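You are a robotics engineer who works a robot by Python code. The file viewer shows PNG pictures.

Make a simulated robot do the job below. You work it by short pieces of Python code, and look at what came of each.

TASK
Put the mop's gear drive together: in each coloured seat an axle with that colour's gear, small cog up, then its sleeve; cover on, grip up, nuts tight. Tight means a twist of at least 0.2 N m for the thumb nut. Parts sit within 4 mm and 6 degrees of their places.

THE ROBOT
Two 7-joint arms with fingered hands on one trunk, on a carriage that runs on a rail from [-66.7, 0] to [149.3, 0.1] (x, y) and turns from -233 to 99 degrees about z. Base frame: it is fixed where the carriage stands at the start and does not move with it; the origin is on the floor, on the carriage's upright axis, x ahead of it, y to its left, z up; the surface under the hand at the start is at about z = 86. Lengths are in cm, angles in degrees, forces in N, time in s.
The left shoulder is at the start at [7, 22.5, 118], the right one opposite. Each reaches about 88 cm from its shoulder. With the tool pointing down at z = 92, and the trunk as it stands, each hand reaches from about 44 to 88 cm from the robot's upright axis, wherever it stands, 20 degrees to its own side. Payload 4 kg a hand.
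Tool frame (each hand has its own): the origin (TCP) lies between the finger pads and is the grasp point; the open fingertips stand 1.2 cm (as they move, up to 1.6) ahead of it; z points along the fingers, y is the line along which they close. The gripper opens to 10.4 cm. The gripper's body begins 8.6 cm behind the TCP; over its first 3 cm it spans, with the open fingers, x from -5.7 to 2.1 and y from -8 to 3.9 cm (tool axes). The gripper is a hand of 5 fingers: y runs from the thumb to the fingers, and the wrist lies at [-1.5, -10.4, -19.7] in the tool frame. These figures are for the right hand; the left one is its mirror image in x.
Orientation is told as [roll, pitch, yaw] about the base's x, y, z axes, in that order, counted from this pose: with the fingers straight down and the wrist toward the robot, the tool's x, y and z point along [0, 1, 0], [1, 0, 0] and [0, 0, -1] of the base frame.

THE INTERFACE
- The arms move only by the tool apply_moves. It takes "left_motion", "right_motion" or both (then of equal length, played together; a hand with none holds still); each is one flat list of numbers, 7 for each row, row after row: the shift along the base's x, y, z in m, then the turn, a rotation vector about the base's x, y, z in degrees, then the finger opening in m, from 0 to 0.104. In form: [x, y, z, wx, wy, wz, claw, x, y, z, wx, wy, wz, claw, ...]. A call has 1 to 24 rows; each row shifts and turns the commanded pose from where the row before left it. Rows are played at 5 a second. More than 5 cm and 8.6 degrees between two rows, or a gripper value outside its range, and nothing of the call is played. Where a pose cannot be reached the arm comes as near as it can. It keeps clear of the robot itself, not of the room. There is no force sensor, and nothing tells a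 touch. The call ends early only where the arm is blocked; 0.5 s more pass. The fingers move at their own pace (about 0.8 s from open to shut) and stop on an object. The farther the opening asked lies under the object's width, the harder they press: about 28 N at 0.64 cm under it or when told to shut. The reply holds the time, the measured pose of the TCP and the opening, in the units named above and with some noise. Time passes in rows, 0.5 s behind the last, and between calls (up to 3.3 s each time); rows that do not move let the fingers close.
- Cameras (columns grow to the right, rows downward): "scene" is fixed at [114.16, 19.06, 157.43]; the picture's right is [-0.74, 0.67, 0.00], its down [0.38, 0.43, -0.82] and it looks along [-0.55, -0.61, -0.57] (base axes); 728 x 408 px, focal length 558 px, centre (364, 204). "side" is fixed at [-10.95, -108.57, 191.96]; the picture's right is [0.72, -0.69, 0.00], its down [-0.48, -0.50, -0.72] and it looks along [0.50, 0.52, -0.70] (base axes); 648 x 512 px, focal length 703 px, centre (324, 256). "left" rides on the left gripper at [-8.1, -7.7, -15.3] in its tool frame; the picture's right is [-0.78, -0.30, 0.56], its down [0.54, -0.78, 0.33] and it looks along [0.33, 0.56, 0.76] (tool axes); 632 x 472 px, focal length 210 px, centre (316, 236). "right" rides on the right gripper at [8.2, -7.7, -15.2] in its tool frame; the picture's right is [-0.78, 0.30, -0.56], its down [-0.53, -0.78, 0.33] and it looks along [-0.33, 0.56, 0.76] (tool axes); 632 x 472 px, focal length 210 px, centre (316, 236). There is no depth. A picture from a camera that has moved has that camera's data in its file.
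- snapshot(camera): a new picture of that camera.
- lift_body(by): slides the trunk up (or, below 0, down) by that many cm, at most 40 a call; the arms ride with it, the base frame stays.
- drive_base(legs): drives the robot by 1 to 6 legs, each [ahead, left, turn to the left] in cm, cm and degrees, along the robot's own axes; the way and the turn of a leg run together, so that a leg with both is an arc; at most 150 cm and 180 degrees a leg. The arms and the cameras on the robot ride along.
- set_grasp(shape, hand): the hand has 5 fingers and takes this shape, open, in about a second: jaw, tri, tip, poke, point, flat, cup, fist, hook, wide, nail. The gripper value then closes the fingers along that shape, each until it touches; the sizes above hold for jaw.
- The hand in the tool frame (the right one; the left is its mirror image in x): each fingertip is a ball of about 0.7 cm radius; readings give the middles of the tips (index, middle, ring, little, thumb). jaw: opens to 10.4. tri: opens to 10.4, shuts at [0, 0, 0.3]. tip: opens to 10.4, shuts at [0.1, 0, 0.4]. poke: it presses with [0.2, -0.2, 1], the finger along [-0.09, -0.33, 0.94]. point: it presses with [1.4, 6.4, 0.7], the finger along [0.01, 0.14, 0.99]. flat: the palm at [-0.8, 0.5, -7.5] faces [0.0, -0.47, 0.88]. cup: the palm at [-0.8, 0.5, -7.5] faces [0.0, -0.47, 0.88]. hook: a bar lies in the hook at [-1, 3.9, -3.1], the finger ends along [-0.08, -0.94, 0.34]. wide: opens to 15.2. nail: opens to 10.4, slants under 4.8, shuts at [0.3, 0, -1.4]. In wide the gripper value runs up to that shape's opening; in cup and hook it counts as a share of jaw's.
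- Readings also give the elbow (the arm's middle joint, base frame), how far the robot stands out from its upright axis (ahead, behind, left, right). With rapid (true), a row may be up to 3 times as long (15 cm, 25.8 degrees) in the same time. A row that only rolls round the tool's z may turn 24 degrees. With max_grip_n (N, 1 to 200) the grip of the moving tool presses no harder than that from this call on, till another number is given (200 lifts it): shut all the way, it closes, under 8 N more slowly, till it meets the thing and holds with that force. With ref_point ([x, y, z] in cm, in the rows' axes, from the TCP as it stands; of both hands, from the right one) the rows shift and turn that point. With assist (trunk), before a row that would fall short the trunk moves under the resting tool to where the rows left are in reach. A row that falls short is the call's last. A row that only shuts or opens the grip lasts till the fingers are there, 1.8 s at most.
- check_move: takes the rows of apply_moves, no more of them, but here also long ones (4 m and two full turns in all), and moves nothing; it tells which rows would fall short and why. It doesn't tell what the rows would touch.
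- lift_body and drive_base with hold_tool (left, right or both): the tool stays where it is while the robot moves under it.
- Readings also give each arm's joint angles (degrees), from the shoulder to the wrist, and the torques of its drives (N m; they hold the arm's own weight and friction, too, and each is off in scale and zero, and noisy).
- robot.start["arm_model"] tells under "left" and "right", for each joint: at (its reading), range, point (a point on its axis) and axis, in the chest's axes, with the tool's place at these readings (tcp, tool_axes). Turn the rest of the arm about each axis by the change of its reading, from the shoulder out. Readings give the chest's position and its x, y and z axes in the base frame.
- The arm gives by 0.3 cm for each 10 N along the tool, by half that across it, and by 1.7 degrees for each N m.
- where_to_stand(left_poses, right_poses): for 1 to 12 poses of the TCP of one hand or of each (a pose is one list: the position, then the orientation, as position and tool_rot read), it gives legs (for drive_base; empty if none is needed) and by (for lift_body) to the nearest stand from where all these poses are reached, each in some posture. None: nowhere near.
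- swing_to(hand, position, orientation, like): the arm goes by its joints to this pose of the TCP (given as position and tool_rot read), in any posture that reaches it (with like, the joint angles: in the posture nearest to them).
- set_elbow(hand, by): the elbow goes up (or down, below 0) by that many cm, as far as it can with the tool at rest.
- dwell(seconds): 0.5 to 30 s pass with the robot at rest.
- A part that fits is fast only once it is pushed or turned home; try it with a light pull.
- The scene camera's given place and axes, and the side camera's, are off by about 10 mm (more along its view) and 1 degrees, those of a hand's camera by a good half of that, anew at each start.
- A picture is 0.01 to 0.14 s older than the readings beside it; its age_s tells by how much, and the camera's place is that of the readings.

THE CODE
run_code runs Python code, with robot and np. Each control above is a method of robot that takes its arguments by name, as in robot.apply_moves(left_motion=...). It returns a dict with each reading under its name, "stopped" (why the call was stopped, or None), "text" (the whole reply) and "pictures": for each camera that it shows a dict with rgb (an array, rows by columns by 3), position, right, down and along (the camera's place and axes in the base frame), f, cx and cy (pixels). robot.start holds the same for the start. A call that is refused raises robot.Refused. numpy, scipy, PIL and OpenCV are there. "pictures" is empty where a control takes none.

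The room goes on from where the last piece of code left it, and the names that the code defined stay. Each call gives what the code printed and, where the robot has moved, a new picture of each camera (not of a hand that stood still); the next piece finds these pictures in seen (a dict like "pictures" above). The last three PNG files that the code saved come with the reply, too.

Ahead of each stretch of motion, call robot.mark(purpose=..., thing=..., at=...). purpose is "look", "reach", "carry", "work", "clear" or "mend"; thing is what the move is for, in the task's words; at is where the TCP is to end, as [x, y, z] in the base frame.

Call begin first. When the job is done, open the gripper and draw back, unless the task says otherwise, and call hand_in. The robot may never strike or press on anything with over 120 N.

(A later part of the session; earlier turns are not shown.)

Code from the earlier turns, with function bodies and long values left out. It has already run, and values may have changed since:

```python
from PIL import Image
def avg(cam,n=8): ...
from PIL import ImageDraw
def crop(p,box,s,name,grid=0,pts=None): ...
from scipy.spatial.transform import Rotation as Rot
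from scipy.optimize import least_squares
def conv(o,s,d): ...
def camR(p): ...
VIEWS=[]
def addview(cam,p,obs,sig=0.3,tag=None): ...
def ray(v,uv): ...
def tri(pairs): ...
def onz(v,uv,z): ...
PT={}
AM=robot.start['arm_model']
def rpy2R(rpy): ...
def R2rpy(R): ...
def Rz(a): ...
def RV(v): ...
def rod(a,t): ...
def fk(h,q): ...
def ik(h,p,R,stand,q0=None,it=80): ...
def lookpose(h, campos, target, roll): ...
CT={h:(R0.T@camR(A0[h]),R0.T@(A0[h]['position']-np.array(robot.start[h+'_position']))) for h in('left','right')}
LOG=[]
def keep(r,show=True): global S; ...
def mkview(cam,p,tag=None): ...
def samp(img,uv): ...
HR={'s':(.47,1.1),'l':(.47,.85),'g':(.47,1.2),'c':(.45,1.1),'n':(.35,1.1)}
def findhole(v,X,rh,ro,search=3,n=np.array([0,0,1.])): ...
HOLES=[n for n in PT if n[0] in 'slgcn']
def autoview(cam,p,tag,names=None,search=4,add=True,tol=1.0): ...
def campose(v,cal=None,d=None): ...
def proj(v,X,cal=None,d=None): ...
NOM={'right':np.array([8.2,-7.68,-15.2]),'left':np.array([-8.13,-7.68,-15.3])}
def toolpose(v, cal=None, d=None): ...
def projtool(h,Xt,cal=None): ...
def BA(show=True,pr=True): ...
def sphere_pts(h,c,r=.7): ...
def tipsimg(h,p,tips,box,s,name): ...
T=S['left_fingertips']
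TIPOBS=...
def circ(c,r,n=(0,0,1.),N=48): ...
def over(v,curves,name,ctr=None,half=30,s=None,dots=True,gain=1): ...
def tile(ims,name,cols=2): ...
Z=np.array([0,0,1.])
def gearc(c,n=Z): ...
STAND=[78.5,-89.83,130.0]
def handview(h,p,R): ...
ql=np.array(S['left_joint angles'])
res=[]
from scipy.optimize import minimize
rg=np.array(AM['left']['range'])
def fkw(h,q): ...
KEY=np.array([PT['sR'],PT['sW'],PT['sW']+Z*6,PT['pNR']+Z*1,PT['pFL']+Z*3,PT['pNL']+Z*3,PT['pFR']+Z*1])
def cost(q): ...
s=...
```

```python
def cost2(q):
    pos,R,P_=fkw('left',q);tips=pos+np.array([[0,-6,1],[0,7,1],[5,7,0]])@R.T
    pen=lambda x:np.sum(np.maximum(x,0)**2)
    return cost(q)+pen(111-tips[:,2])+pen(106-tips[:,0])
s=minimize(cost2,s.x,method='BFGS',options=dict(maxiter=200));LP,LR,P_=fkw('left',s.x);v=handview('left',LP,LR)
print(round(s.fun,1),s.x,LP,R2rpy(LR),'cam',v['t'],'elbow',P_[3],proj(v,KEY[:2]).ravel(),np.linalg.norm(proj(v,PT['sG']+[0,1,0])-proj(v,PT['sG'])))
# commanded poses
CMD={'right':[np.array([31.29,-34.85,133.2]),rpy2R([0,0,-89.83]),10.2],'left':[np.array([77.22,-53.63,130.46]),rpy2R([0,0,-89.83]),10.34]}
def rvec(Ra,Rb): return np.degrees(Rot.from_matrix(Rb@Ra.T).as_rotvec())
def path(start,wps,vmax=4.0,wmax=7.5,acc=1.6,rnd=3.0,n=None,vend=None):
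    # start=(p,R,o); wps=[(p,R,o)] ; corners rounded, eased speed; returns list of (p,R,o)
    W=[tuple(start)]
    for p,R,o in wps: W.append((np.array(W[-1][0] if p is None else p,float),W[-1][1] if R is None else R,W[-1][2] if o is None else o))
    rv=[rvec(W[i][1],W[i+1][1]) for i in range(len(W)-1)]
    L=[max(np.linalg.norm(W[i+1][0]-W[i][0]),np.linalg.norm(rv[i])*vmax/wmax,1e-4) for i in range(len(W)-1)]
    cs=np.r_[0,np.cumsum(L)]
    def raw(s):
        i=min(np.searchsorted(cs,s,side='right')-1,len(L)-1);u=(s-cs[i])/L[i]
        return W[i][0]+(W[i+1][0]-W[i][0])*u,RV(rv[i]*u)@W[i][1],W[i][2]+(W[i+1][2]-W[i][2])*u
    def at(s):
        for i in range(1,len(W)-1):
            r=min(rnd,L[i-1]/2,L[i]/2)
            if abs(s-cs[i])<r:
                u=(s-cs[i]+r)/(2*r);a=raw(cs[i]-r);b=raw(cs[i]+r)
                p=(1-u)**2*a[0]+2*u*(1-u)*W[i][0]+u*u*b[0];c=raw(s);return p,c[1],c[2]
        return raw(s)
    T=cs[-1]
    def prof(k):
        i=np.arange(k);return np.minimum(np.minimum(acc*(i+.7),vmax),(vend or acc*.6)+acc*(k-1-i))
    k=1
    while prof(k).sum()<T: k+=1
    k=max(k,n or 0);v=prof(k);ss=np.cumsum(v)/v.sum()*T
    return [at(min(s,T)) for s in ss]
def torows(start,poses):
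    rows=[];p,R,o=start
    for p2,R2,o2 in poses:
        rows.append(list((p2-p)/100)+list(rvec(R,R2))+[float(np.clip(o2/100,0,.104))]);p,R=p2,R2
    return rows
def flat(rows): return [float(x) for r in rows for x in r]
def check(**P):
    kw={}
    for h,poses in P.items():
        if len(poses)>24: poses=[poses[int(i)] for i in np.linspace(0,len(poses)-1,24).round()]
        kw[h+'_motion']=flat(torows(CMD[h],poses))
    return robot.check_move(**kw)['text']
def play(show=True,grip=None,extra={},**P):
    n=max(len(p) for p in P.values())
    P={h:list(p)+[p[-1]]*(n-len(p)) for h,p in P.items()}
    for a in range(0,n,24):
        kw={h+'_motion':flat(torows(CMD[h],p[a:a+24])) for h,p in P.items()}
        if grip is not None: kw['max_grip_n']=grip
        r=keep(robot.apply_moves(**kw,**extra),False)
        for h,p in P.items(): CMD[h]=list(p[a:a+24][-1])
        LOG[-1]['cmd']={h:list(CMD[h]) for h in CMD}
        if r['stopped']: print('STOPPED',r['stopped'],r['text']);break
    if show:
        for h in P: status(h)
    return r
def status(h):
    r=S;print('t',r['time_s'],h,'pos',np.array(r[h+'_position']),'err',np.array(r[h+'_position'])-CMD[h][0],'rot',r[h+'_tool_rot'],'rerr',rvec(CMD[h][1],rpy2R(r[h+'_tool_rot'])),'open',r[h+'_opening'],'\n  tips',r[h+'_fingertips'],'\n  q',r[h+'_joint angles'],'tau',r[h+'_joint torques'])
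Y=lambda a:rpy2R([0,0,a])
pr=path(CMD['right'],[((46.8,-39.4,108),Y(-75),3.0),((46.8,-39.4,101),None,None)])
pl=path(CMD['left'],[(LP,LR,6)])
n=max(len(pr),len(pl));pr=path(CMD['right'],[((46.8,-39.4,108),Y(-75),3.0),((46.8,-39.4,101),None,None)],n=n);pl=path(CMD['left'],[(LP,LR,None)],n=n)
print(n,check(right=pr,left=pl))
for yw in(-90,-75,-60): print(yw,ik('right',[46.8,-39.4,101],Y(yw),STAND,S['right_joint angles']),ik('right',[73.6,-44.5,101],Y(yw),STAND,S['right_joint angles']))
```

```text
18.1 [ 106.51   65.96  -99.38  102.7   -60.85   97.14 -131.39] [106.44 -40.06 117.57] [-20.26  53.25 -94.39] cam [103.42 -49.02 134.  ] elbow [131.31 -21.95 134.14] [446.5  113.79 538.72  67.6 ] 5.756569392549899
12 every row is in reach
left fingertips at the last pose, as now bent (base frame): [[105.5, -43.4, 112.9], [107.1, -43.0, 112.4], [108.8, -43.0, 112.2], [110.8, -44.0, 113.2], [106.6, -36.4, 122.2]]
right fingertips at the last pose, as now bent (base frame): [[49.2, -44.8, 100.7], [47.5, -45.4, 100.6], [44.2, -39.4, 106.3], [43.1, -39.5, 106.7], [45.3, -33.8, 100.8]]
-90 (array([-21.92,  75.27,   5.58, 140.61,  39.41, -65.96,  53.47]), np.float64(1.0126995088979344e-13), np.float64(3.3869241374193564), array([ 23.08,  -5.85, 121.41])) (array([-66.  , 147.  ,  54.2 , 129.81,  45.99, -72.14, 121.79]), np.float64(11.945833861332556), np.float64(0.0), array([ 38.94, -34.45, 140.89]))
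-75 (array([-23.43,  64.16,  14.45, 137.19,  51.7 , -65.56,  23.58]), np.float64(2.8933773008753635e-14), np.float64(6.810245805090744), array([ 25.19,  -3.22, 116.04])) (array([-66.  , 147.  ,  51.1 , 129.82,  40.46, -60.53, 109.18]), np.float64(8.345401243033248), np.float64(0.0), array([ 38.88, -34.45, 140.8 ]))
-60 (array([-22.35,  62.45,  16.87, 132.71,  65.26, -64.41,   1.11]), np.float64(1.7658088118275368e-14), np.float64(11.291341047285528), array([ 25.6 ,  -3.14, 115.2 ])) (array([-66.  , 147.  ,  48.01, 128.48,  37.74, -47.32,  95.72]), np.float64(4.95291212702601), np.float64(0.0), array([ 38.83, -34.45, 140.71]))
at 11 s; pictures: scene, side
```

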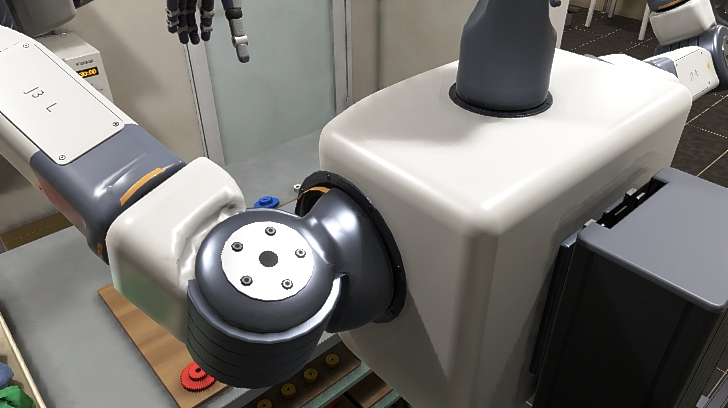

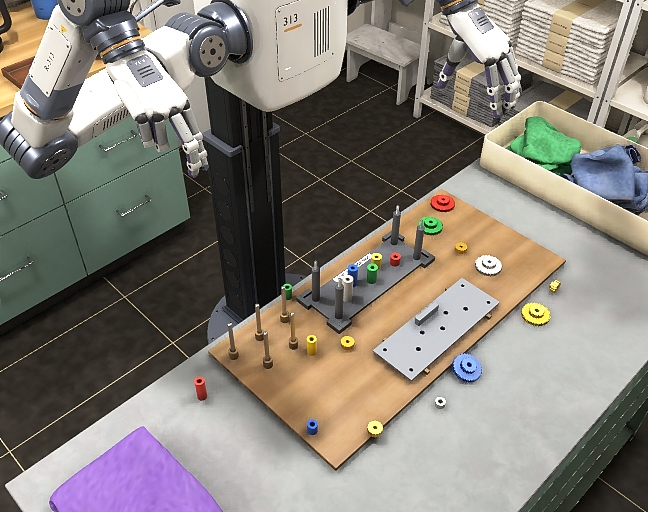

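```python
def wp(x,y,z,yaw,o=3): return (np.array([x,y,z],float),Y(yaw),o)
route=[wp(46.8,-39.4,108,-65),wp(46.8,-39.4,96,-65),wp(46.8,-39.4,108,-65),wp(73.6,-44.5,108,-65),wp(73.6,-44.5,96,-75),wp(73.6,-44.5,103,-75),wp(96.7,-38.9,103,-25),wp(96.7,-38.9,88.5,-25),wp(96.7,-38.9,103,-25),wp(73.6,-44.5,103,-85),wp(73.6,-44.5,91,-85),wp(73.6,-44.5,104,-85),wp(24.7,-41.7,104,-85),wp(24.7,-41.7,90,-85),wp(24.7,-41.7,106,-85),wp(70,-42.4,106,-90),wp(70,-42.4,96,-90),wp(70,-42.4,104,-90),wp(84,-72.8,100,-60),wp(84,-72.8,87,-60),wp(84,-72.8,102,-60),wp(70,-42.4,102,-95),wp(70,-42.4,92,-95)]
for a in(6,11,14,17,23):
    try: print(a,check(right=route[:a]))
    except Exception as e: print(a,e)
```

```text
6 every row is in reach
right fingertips at the last pose, as now bent (base frame): [[76.0, -49.9, 102.7], [74.3, -50.5, 102.6], [71.1, -44.5, 108.3], [70.0, -44.6, 108.7], [72.2, -38.9, 102.7]]
11 every row is in reach
right fingertips at the last pose, as now bent (base frame): [[75.1, -50.3, 90.7], [73.3, -50.5, 90.6], [71.1, -44.1, 96.3], [70.0, -44.0, 96.7], [73.2, -38.7, 90.7]]
14 every row is in reach
right fingertips at the last pose, as now bent (base frame): [[26.2, -47.5, 89.7], [24.4, -47.7, 89.6], [22.2, -41.3, 95.3], [21.1, -41.2, 95.7], [24.3, -35.9, 89.7]]
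17 every row is in reach
right fingertips at the last pose, as now bent (base frame): [[71.0, -48.3, 95.7], [69.2, -48.4, 95.6], [67.6, -41.7, 101.3], [66.5, -41.5, 101.7], [70.1, -36.6, 95.7]]
23 row 21 goes too far
at 11 s; pictures: scene, side
```

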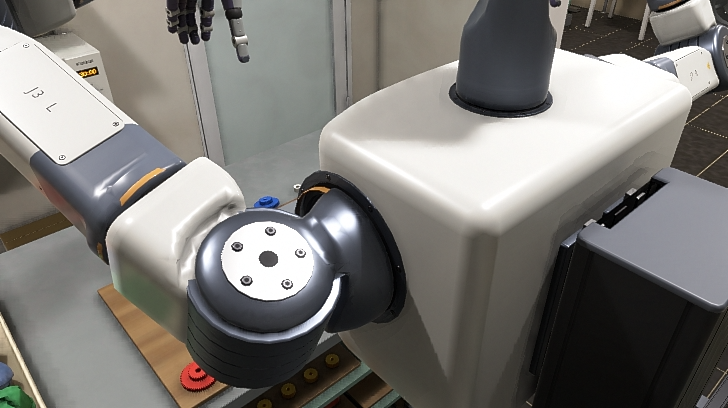

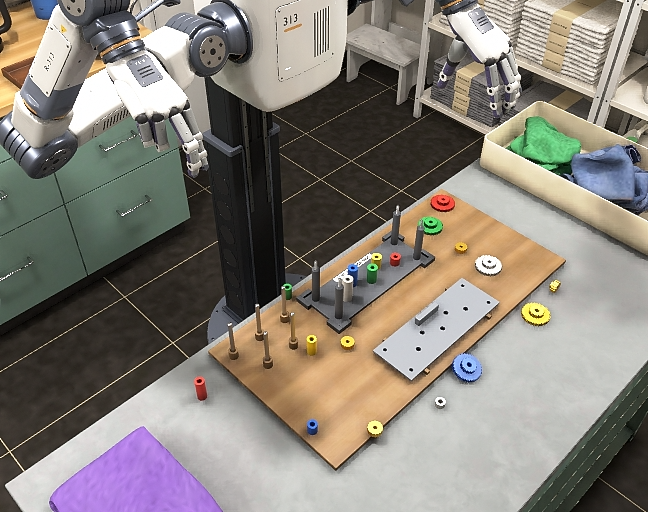

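```python
robot.mark(purpose='reach',thing='axle for the red seat',at=[46.8,-39.4,95.8])
W=[((46.8,-39.4,107),Y(-68),2.6),((46.8,-39.4,99.5),None,None)]
pr=path(CMD['right'],W);pl=path(CMD['left'],[(LP,LR,None)]);n=max(len(pr),len(pl))
play(right=path(CMD['right'],W,n=n),left=path(CMD['left'],[(LP,LR,None)],n=n))
```

```text
t 13.9 right pos [ 46.99 -39.53  99.47] err [ 0.19 -0.13 -0.03] rot [0.3, -0.2, -68.0] rerr [-0.07 -0.35  0.  ] open 2.5 
  tips [[0.89, 2.03, 0.41], [-0.87, 2.06, 0.37], [-2.51, -0.67, -5.51], [-3.56, -0.73, -6.2], [0.0, -2.06, 0.3]] 
  q [-18.4, 51.7, 15.0, 134.2, 54.7, -72.1, 5.4] tau [5.62, 11.9, 4.06, 3.19, 0.13, 0.67, 0.07]
t 13.9 left pos [106.44 -39.97 117.53] err [-0.    0.09 -0.04] rot [-20.4, 53.3, -94.7] rerr [ 0.06  0.08 -0.2 ] open 10.35 
  tips [[-0.59, 5.77, 0.33], [1.16, 5.85, 0.43], [2.85, 5.99, 0.0], [4.28, 5.68, -1.93], [0.07, -5.91, 0.18]] 
  q [90.7, 65.9, -79.1, 102.7, -65.3, 103.4, -128.5] tau [12.71, -1.16, 8.19, -1.92, 0.4, 0.17, 0.13]
at 14 s; pictures: scene, right, left, side
```

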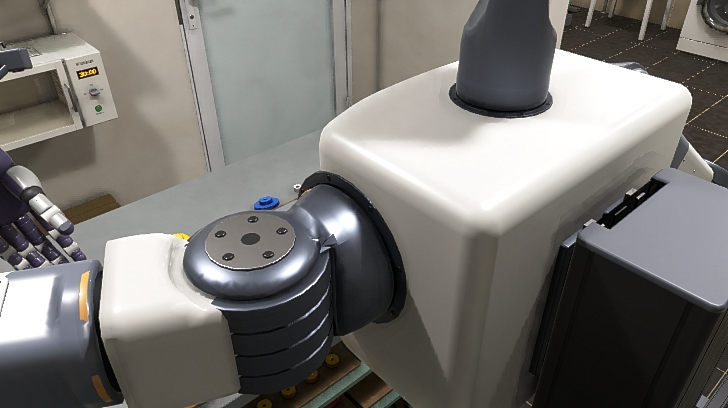

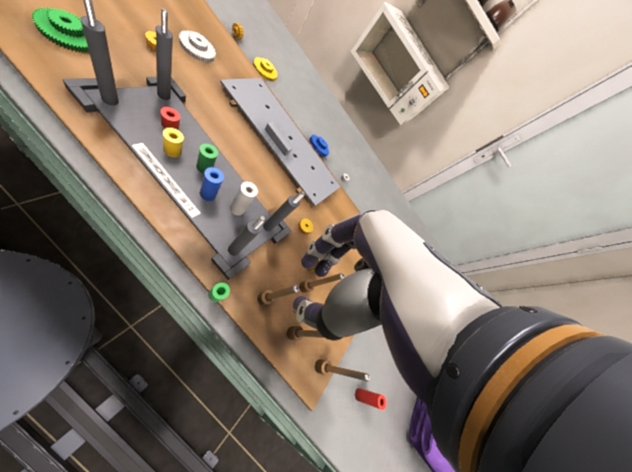

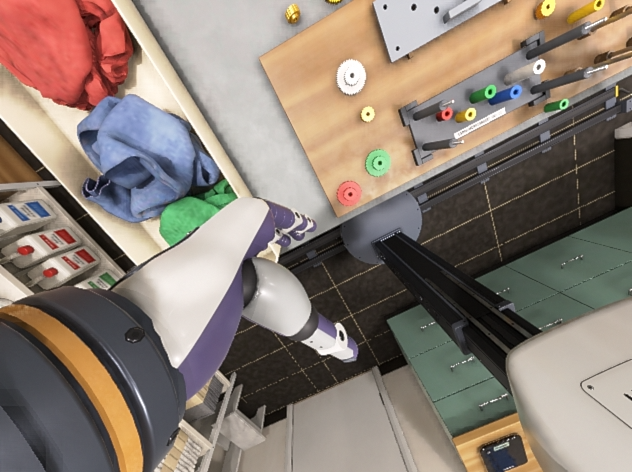

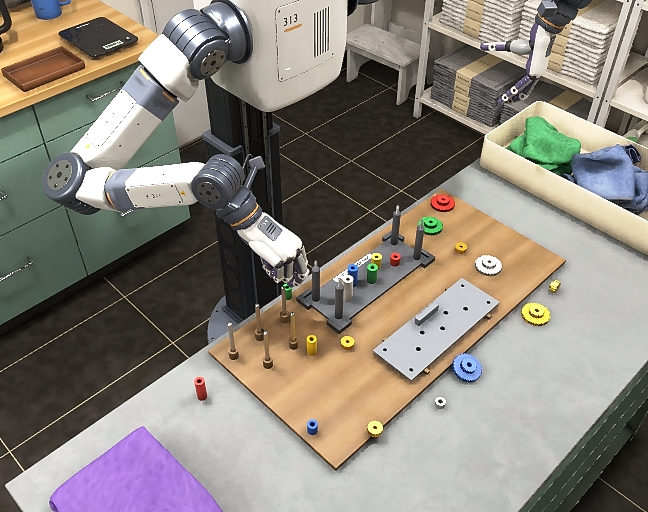

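```python
def snap(c,n=3): return avg(c,n)[0]
A2={c:snap(c) for c in('right','left','side')}
for h in('right','left'):
    v=autoview(h,A2[h],h+'2',search=4);v['tcp']=(np.array(S[h+'_position'])+CMD[h][0])/2
BA()
vr=VIEWS[-2]
print('tool',toolpose(vr)[0],R2rpy(toolpose(vr)[1]))
def axc(top,L=9.4,r=.4,n=Z): return [circ(top-n*k,r,n,12) for k in(0,L*.4,L*.8)]
T=S['right_fingertips'];tp,tR=toolpose(vr)
im=over(vr,sum([axc(PT['a%d'%i]) for i in(1,3,4)],[]),None,ctr=PT['a1'],half=70,s=11);im.save('a.png')
tipsimg('right',A2['right'],[T[0],T[1],T[4]],(260,220,360,340),10,'b.png')
```

```text
right2 shift [ 0.08 -0.09 -0.    0.01 -0.13 -0.04] kept 20 drop ['gB', 'lY']
left2 shift [-0.26 -0.22 -0.18 -0.06  0.08  0.07] kept 12 drop []
{'scene': array([ 0.08,  0.39,  0.2 ,  0.46, -0.43,  0.03]), 'side': array([-0.06,  0.28, -0.43,  0.19,  0.53,  0.14]), 'right': array([ 0.62, -0.88, -1.02,  0.1 , -0.04, -0.36]), 'left': array([-0.35, -0.  ,  0.02,  0.31, -0.44, -0.02])}
sd right [0.06 0.06 0.09 0.09 0.08 0.09] left [0.06 0.06 0.09 0.09 0.09 0.09] sR [0.06 0.06 0.11]
scene None [ 0.  0.  0.  0. -0.  0.] rms 0.13 {}
side None [-0.  0. -0.  0.  0.  0.] rms 0.1 {}
right None [ 0.02 -0.01 -0.12 -0.03  0.06 -0.02] rms 0.1 {}
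left None [ 0.04  0.05 -0.01 -0.03 -0.05  0.05] rms 0.11 {}
right right1 [-0.07  0.01 -0.04 -0.   -0.01  0.01] rms 0.09 {}
left left1 [ 0.07 -0.03  0.05  0.    0.01 -0.08] rms 0.07 {}
right right2 [ 0.09 -0.06 -0.03  0.04 -0.06 -0.02] rms 0.09 {}
left left2 [-0.04 -0.07 -0.06  0.08  0.03  0.01] rms 0.09 {}
{'a1': [46.78, -39.42, 96.29], 'a2': [40.41, -39.41, 96.26], 'a3': [33.98, -39.41, 96.31], 'a4': [43.6, -45.42, 96.25], 'a5': [37.16, -45.38, 96.31], 'bFL': [101.31, -68.7, 86.91], 'bFR': [31.36, -68.76, 86.91], 'bNL': [101.14, -34.93, 86.91], 'bNR': [31.34, -35.06, 86.91], 'cA': [78.13, -65.03, 88.36], 'cB': [78.12, -58.64, 88.36], 'cBl': [62.72, -60.81, 88.35], 'cC': [54.52, -65.06, 88.37], 'cD': [54.51, -58.68, 88.37], 'cG': [66.31, -62.89, 88.36], 'cR': [73.51, -62.89, 88.36], 'cW': [59.12, -62.91, 88.36], 'cY': [69.92, -60.81, 88.36], 'gB': [63.21, -71.63, 88.11], 'gG': [88.43, -41.85, 88.68], 'gR': [96.62, -38.83, 88.68], 'gW': [87.44, -58.45, 88.68], 'gY': [84.02, -72.66, 87.47], 'k1': [79.82, -66.48, 88.34], 'k2': [79.8, -57.15, 88.24], 'k3': [52.86, -57.15, 88.21], 'k4': [52.8, -66.57, 88.29], 'lB': [33.48, -61.07, 89.04], 'lG': [51.29, -35.25, 89.97], 'lR': [24.7, -41.69, 90.59], 'lW': [53.88, -72.58, 86.9], 'lY': [45.11, -48.79, 90.85], 'n1': [87.12, -51.34, 88.44], 'n2': [50.91, -52.46, 88.42], 'n3': [40.91, -68.68, 88.41], 'pFL': [78.09, -46.46, 98.41], 'pFR': [54.52, -46.57, 98.43], 'pNL': [78.08, -40.16, 98.51], 'pNR': [54.57, -40.07, 98.52], 'sB': [62.71, -42.31, 92.5], 'sG': [66.33, -44.39, 91.6], 'sR': [73.51, -44.39, 89.79], 'sW': [59.09, -44.39, 93.38], 'sY': [69.91, -42.3, 90.67]}
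tool [ 46.89 -39.38  99.4 ] [ -0.07  -0.24 -67.99]
at 14 s; pictures: a.png, b.png
```

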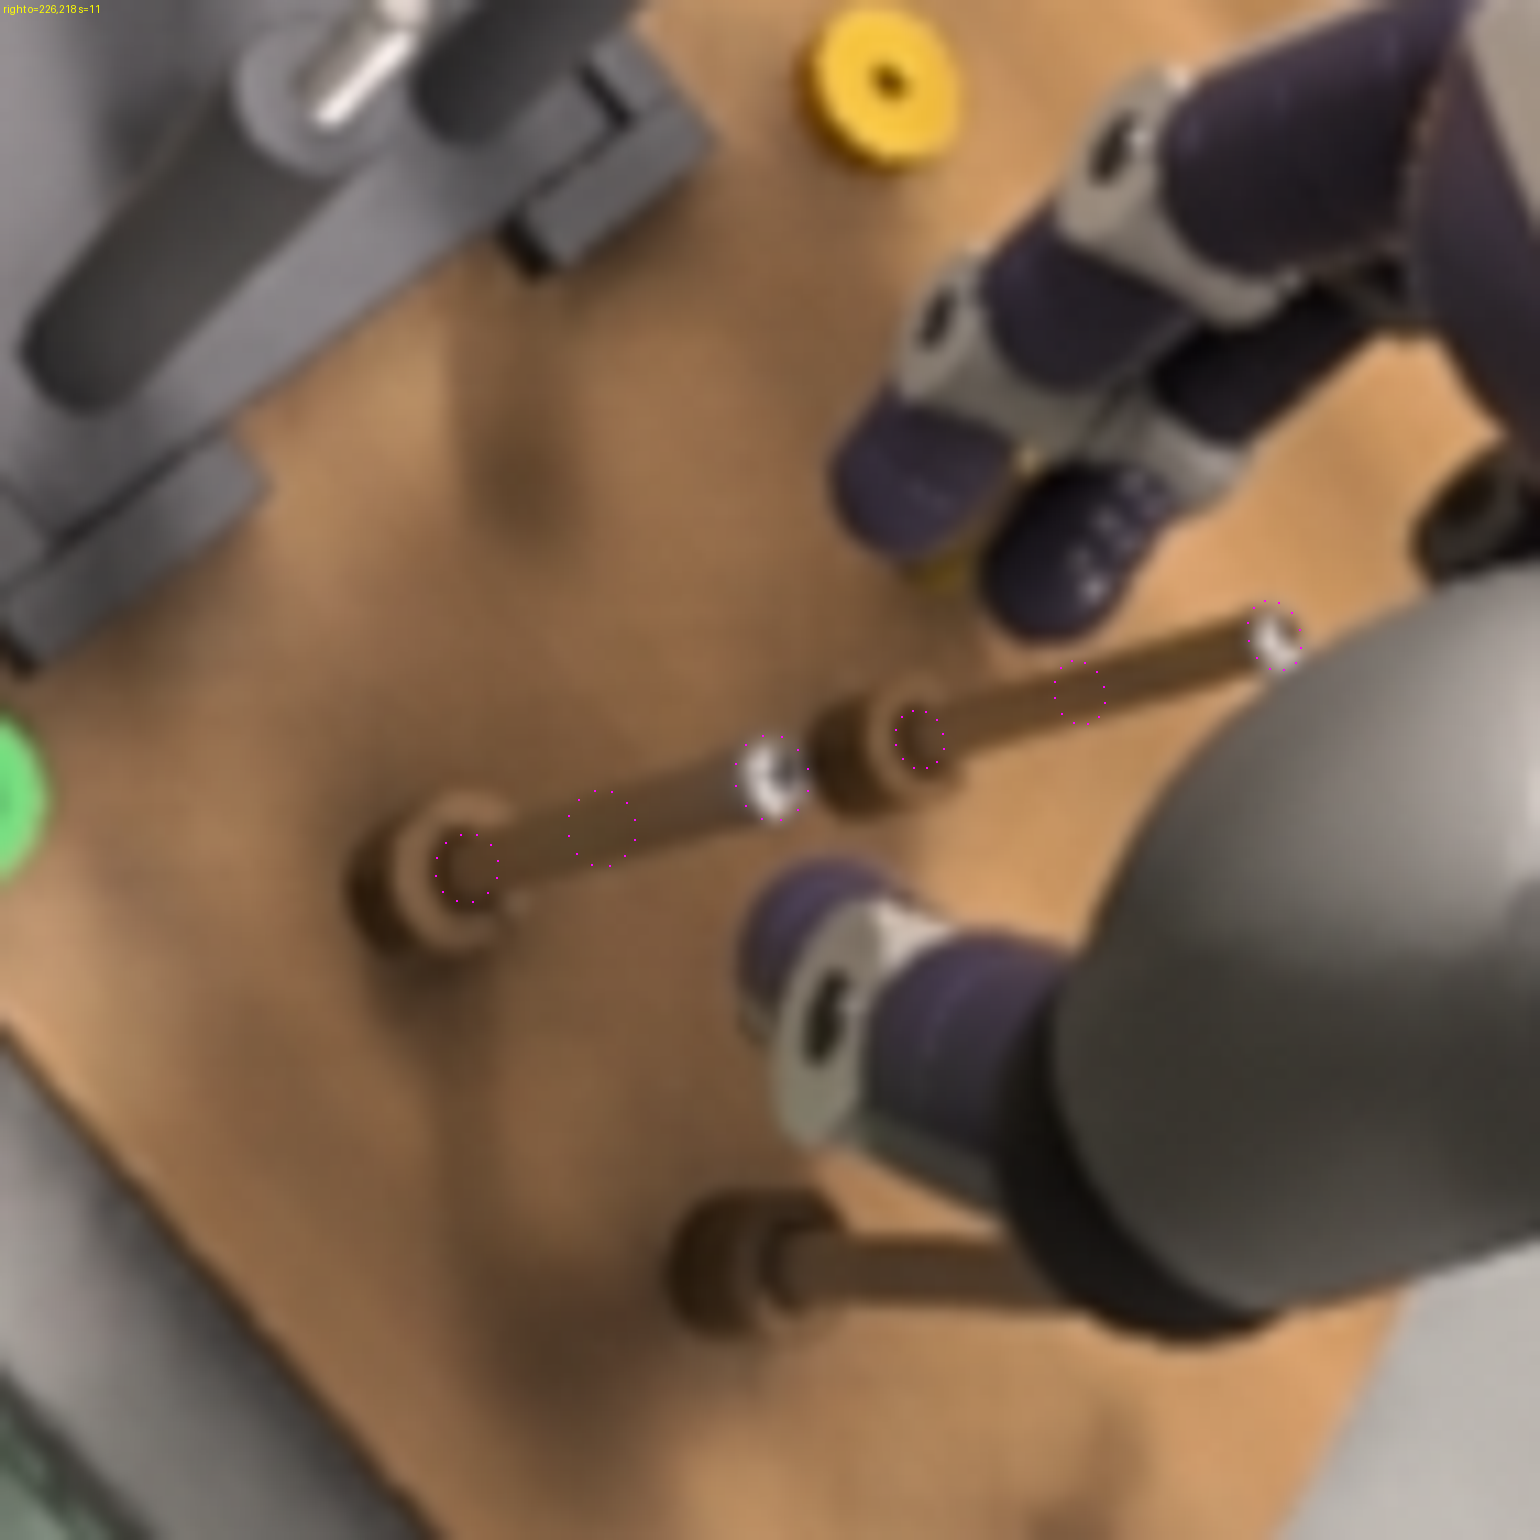

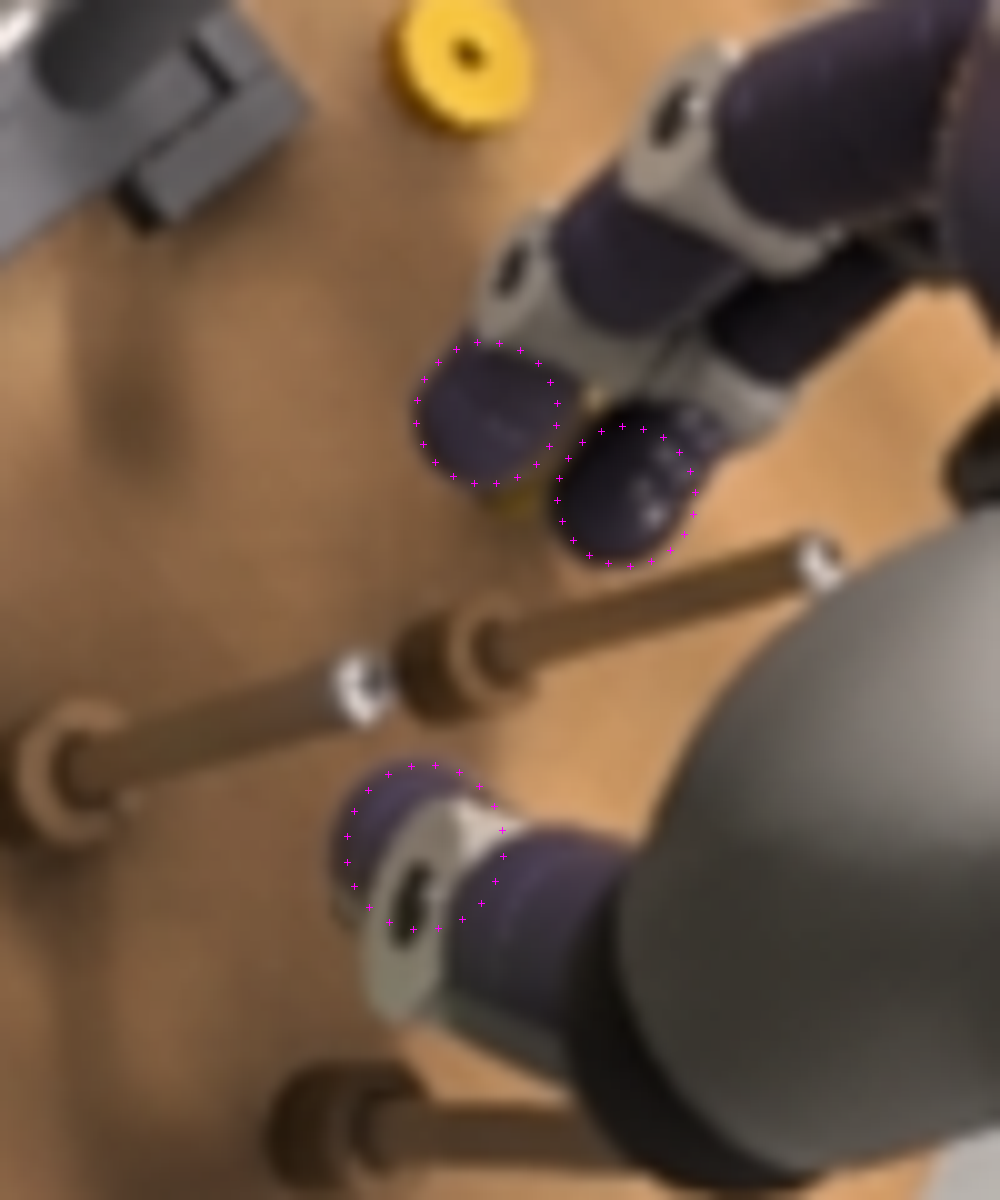

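```python
GONE=set()
def locate(h,p=None,names=None,search=3,verbose=True,tol=.7):
    p=p or snap(h);v=mkview(h,p);res={}
    for n in (names or [n for n in HOLES if n not in GONE and n!='gB']):
        R,t=campose(v)
        if (PT[n]-t)@R[:,2]<5: continue
        o=findhole(v,PT[n],*HR[n[0]],search=search)
        if o is not None and o[1]>20: res[n]=o[0]
    ns=list(res)
    if len(ns)>=3:
        X=np.array([PT[n] for n in ns]);U=np.array([res[n] for n in ns])
        f=lambda e,k:np.r_[((proj(v,X,None,e)-U)[k]/.15).ravel(),e/.1]
        k=np.ones(len(ns),bool)
        s=least_squares(f,np.zeros(6),args=(k,),loss='cauchy',f_scale=3);E=np.hypot(*(proj(v,X,None,s.x)-U).T);k=E<tol
        s=least_squares(f,s.x,args=(k,),loss='soft_l1',f_scale=2);v['d']=s.x;E=np.hypot(*(proj(v,X,None,s.x)-U).T)
        v['obs']={n:res[n] for n,kk in zip(ns,k) if kk}
        if verbose: print(h,'kept',list(v['obs']),'rms %.2f'%np.sqrt(np.mean(E[k]**2)),'d',s.x)
    else: print(h,'too few points',ns)
    v['tp'],v['tR']=toolpose(v)
    if verbose: print('  tool',v['tp'],R2rpy(v['tR']),'off',v['tp']-CMD[h][0],rvec(CMD[h][1],v['tR']))
    return v
def sideview(n=3):
    v=mkview('side',snap('side',n));return v
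vr=locate('right',A2['right'])
off=vr['tp']-CMD['right'][0]
R=CMD['right'][1]
tgt=PT['a1']-R@np.array([0,0.2,-0.65])-off
print(tgt)
play(right=path(CMD['right'],[(tgt,None,2.0)],vmax=1.5,acc=.8))
robot.mark(purpose='reach',thing='axle for the red seat',at=tgt.tolist())
play(right=[(tgt,R,0.0)],grip=10)
```

```text
right kept ['cA', 'cB', 'cBl', 'cC', 'cD', 'cG', 'cR', 'cW', 'gG', 'gW', 'gY', 'lG', 'lR', 'lW', 'n2', 'sB', 'sG', 'sR', 'sW', 'sY'] rms 0.12 d [ 0.09 -0.06 -0.03  0.04 -0.06 -0.02]
  tool [ 46.89 -39.38  99.4 ] [ -0.07  -0.24 -67.99] off [ 0.09  0.02 -0.1 ] [-0.25 -0.03  0.01]
[ 46.62 -39.25  95.73]
t 15.4 right pos [ 46.73 -39.37  95.67] err [ 0.11 -0.12 -0.06] rot [0.2, -0.3, -68.0] rerr [-0.2 -0.3  0. ] open 1.75 
  tips [[0.81, 1.2, 0.36], [-0.93, 1.21, 0.16], [-2.46, -0.72, -5.9], [-3.64, -0.77, -6.48], [0.08, -0.62, 0.03]] 
  q [-21.2, 48.9, 12.2, 131.2, 50.7, -67.2, 2.2] tau [4.05, 10.98, 4.65, 4.23, 0.25, 0.64, 0.08]
t 17.0 right pos [ 46.73 -39.37  95.67] err [ 0.11 -0.12 -0.06] rot [0.2, -0.3, -68.0] rerr [-0.2 -0.3  0. ] open 0.15 
  tips [[0.71, 0.25, 0.27], [-0.93, 0.63, 0.28], [-2.53, -0.77, -6.03], [-3.57, -0.63, -6.61], [0.11, -0.48, 0.18]] 
  q [-21.3, 48.9, 12.2, 131.2, 50.7, -67.2, 2.2] tau [3.96, 10.83, 4.47, 3.99, 0.23, 0.66, 0.13]
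at 17 s; pictures: scene, right, side
```

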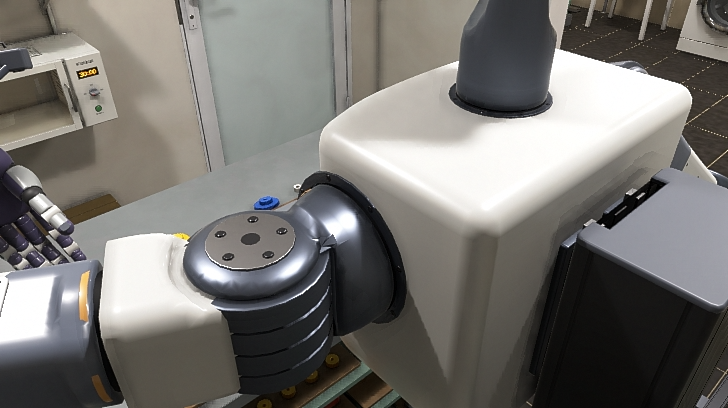

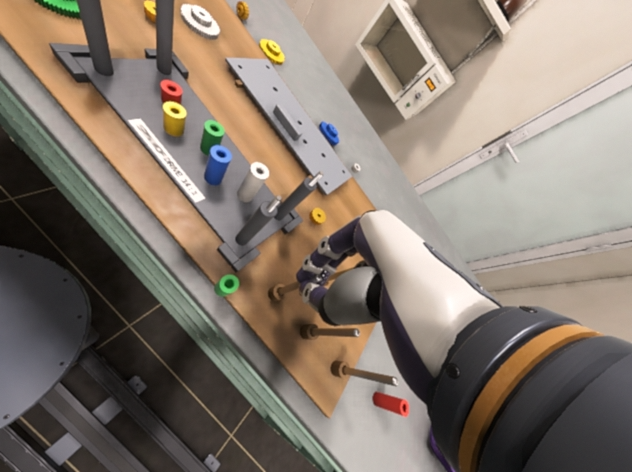

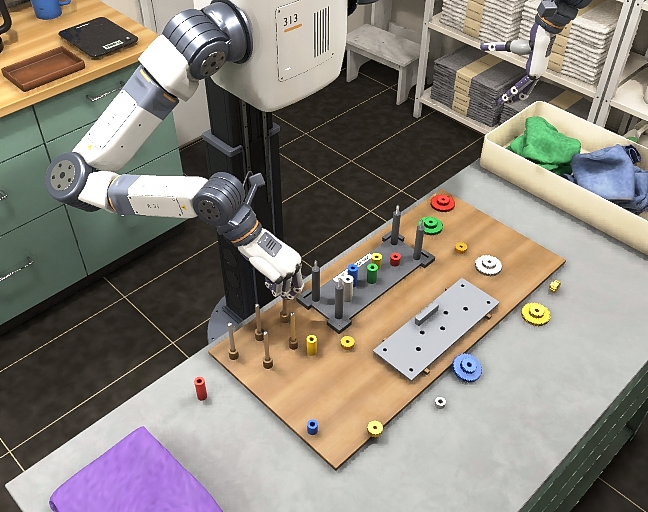

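```python
vr=locate('right');T=S['right_fingertips']
im1=tipsimg('right',dict(rgb=(255*(vr['rgb']/255.)**.7).astype(np.uint8)),[T[0],T[1],T[4]],(260,235,360,335),12,'a.png')
vs=sideview();over(vs,axc(PT['a1']),'b.png',ctr=PT['a1'],half=40,s=14)
print(S['text'])
```

```text
right kept ['cA', 'cB', 'cBl', 'cC', 'cD', 'cG', 'cR', 'cW', 'gW', 'gY', 'lG', 'lR', 'lW', 'n2', 'sB', 'sG', 'sR', 'sW', 'sY'] rms 0.17 d [-0.12 -0.   -0.15  0.01  0.03 -0.01]
  tool [ 46.71 -39.23  95.67] [ -0.1   -0.28 -67.99] off [ 0.09  0.02 -0.06] [-0.29 -0.01  0.01]
time_s: 17.0
left_position: [106.43, -39.98, 117.53]
left_tool_rot: [-20.3, 53.0, -94.6]
left_opening: 10.35
left_shape: jaw
left_fingertips: [[-0.59, 5.77, 0.33], [1.16, 5.85, 0.43], [2.85, 5.99, 0.0], [4.28, 5.68, -1.93], [0.07, -5.91, 0.18]]
left_joint angles: [90.8, 65.9, -79.1, 102.7, -65.4, 103.4, -128.4]
left_joint torques: [13.11, -0.89, 8.15, -2.3, 0.48, 0.16, 0.08]
left_elbow: [131.21, -22.55, 130.32]
right_position: [46.73, -39.37, 95.67]
right_tool_rot: [0.2, -0.3, -68.0]
right_opening: 0.15
right_shape: tri
right_fingertips: [[0.71, 0.25, 0.27], [-0.93, 0.63, 0.28], [-2.53, -0.77, -6.03], [-3.57, -0.63, -6.61], [0.11, -0.48, 0.18]]
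right_joint angles: [-21.3, 48.9, 12.2, 131.2, 50.7, -67.2, 2.2]
right_joint torques: [3.96, 10.83, 4.47, 3.99, 0.23, 0.66, 0.13]
right_elbow: [30.26, -1.06, 108.63]
right joints allow a turn about the tool's z of: [110.0, -210.0]
trunk travel left (down, up): [-79.4, 14.6]
robot x, y, heading: [78.63, -0.51, -89.8]
stands out: [54.9, 22.8, 92.8, 167.2]
chest position: [78.52, 0.16, 129.91]
chest axes: [[0.003, -1.0, 0.0], [1.0, 0.003, 0.0], [0.0, 0.0, 1.0]]
at 17 s; pictures: a.png, b.png
```

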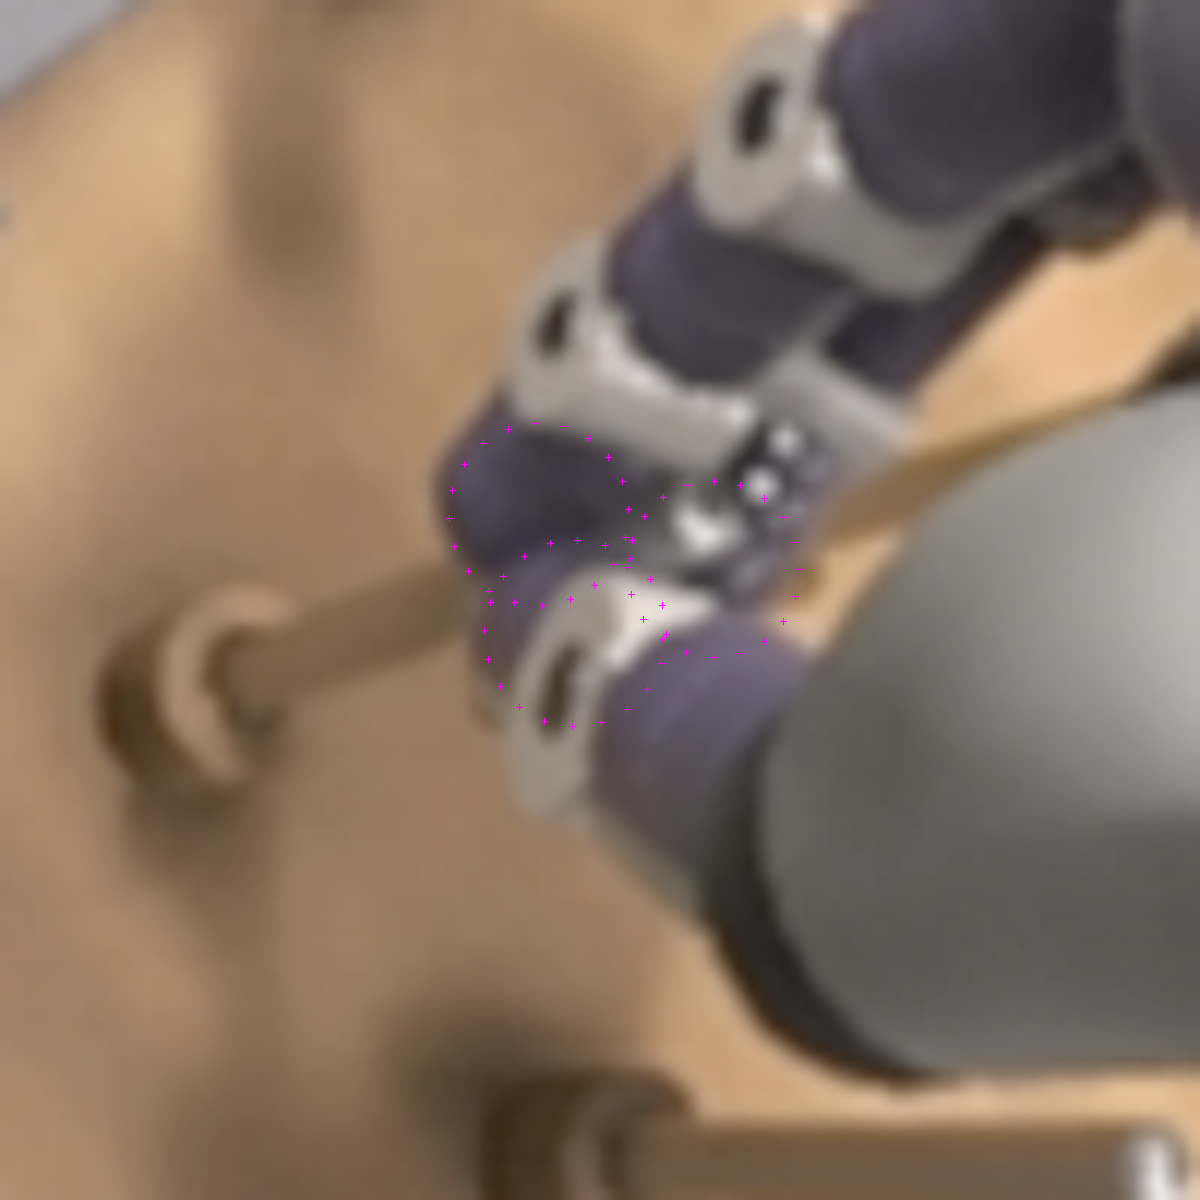

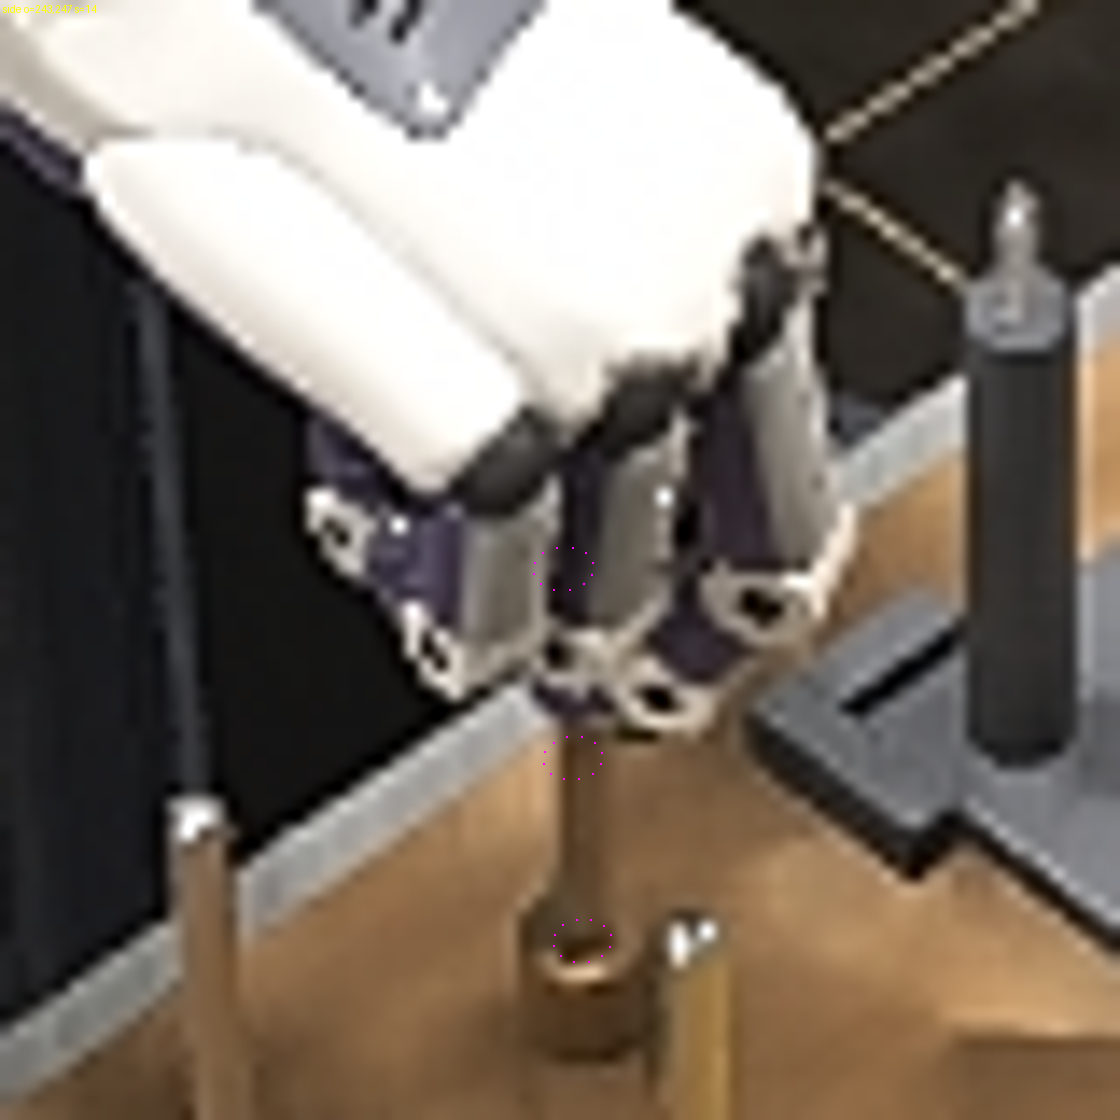

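```python
vl=locate('left')
def rodlines(v,a,b,r=.4,N=14):
    t=campose(v)[1];P_=a+np.outer(np.linspace(0,1,N),b-a);d=b-a
    s=np.cross(d,P_-t);s/=np.linalg.norm(s,axis=1)[:,None];return [P_+r*s,P_-r*s]
a=PT['a1'];b=a-Z*7.5
tile([over(v,rodlines(v,a,b)+[circ(a,.25,N=8)],None,ctr=(a+b)/2,half=hh,gain=1.4) for v,hh in((vr,30),(vs,20),(vl,40),(VIEWS[1],20))],'a.png')
for L in LOG[-3:]: print(L['text'][:0],L['right_opening'],L['right_fingertips'],L['stopped'])
print(LOG[-2]['text'])
```

```text
left kept ['cB', 'cY', 'gG', 'gR', 'gW', 'lG', 'n1', 'sB', 'sG', 'sR', 'sW', 'sY'] rms 0.09 d [-0.08 -0.08 -0.07  0.07  0.04  0.04]
  tool [106.48 -40.06 117.6 ] [-20.14  53.06 -94.54] off [0.03 0.01 0.03] [-0.19 -0.06 -0.24]
 2.5 [[0.89, 2.03, 0.41], [-0.87, 2.06, 0.37], [-2.51, -0.67, -5.51], [-3.56, -0.73, -6.2], [0.0, -2.06, 0.3]] None
 1.75 [[0.81, 1.2, 0.36], [-0.93, 1.21, 0.16], [-2.46, -0.72, -5.9], [-3.64, -0.77, -6.48], [0.08, -0.62, 0.03]] None
 0.15 [[0.71, 0.25, 0.27], [-0.93, 0.63, 0.28], [-2.53, -0.77, -6.03], [-3.57, -0.63, -6.61], [0.11, -0.48, 0.18]] None
time_s: 15.4
left_position: [106.43, -39.99, 117.53]
left_tool_rot: [-20.3, 53.0, -94.6]
left_opening: 10.35
left_shape: jaw
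left_fingertips: [[-0.59, 5.77, 0.33], [1.16, 5.85, 0.43], [2.85, 5.99, 0.0], [4.28, 5.68, -1.93], [0.07, -5.91, 0.18]]
left_joint angles: [90.8, 65.9, -79.1, 102.7, -65.4, 103.4, -128.4]
left_joint torques: [12.54, -1.09, 8.31, -2.08, 0.49, 0.15, -0.03]
left_elbow: [131.21, -22.55, 130.32]
right_position: [46.73, -39.37, 95.67]
right_tool_rot: [0.2, -0.3, -68.0]
right_opening: 1.75
right_shape: tri
right_fingertips: [[0.81, 1.2, 0.36], [-0.93, 1.21, 0.16], [-2.46, -0.72, -5.9], [-3.64, -0.77, -6.48], [0.08, -0.62, 0.03]]
right_joint angles: [-21.2, 48.9, 12.2, 131.2, 50.7, -67.2, 2.2]
right_joint torques: [4.05, 10.98, 4.65, 4.23, 0.25, 0.64, 0.08]
right_elbow: [30.26, -1.06, 108.63]
right joints allow a turn about the tool's z of: [110.0, -210.0]
trunk travel left (down, up): [-79.4, 14.6]
robot x, y, heading: [78.63, -0.51, -89.8]
stands out: [54.9, 22.8, 92.8, 167.2]
chest position: [78.52, 0.15, 129.91]
chest axes: [[0.003, -1.0, 0.0], [1.0, 0.003, 0.0], [0.0, 0.0, 1.0]]
at 17 s; pictures: a.png
```

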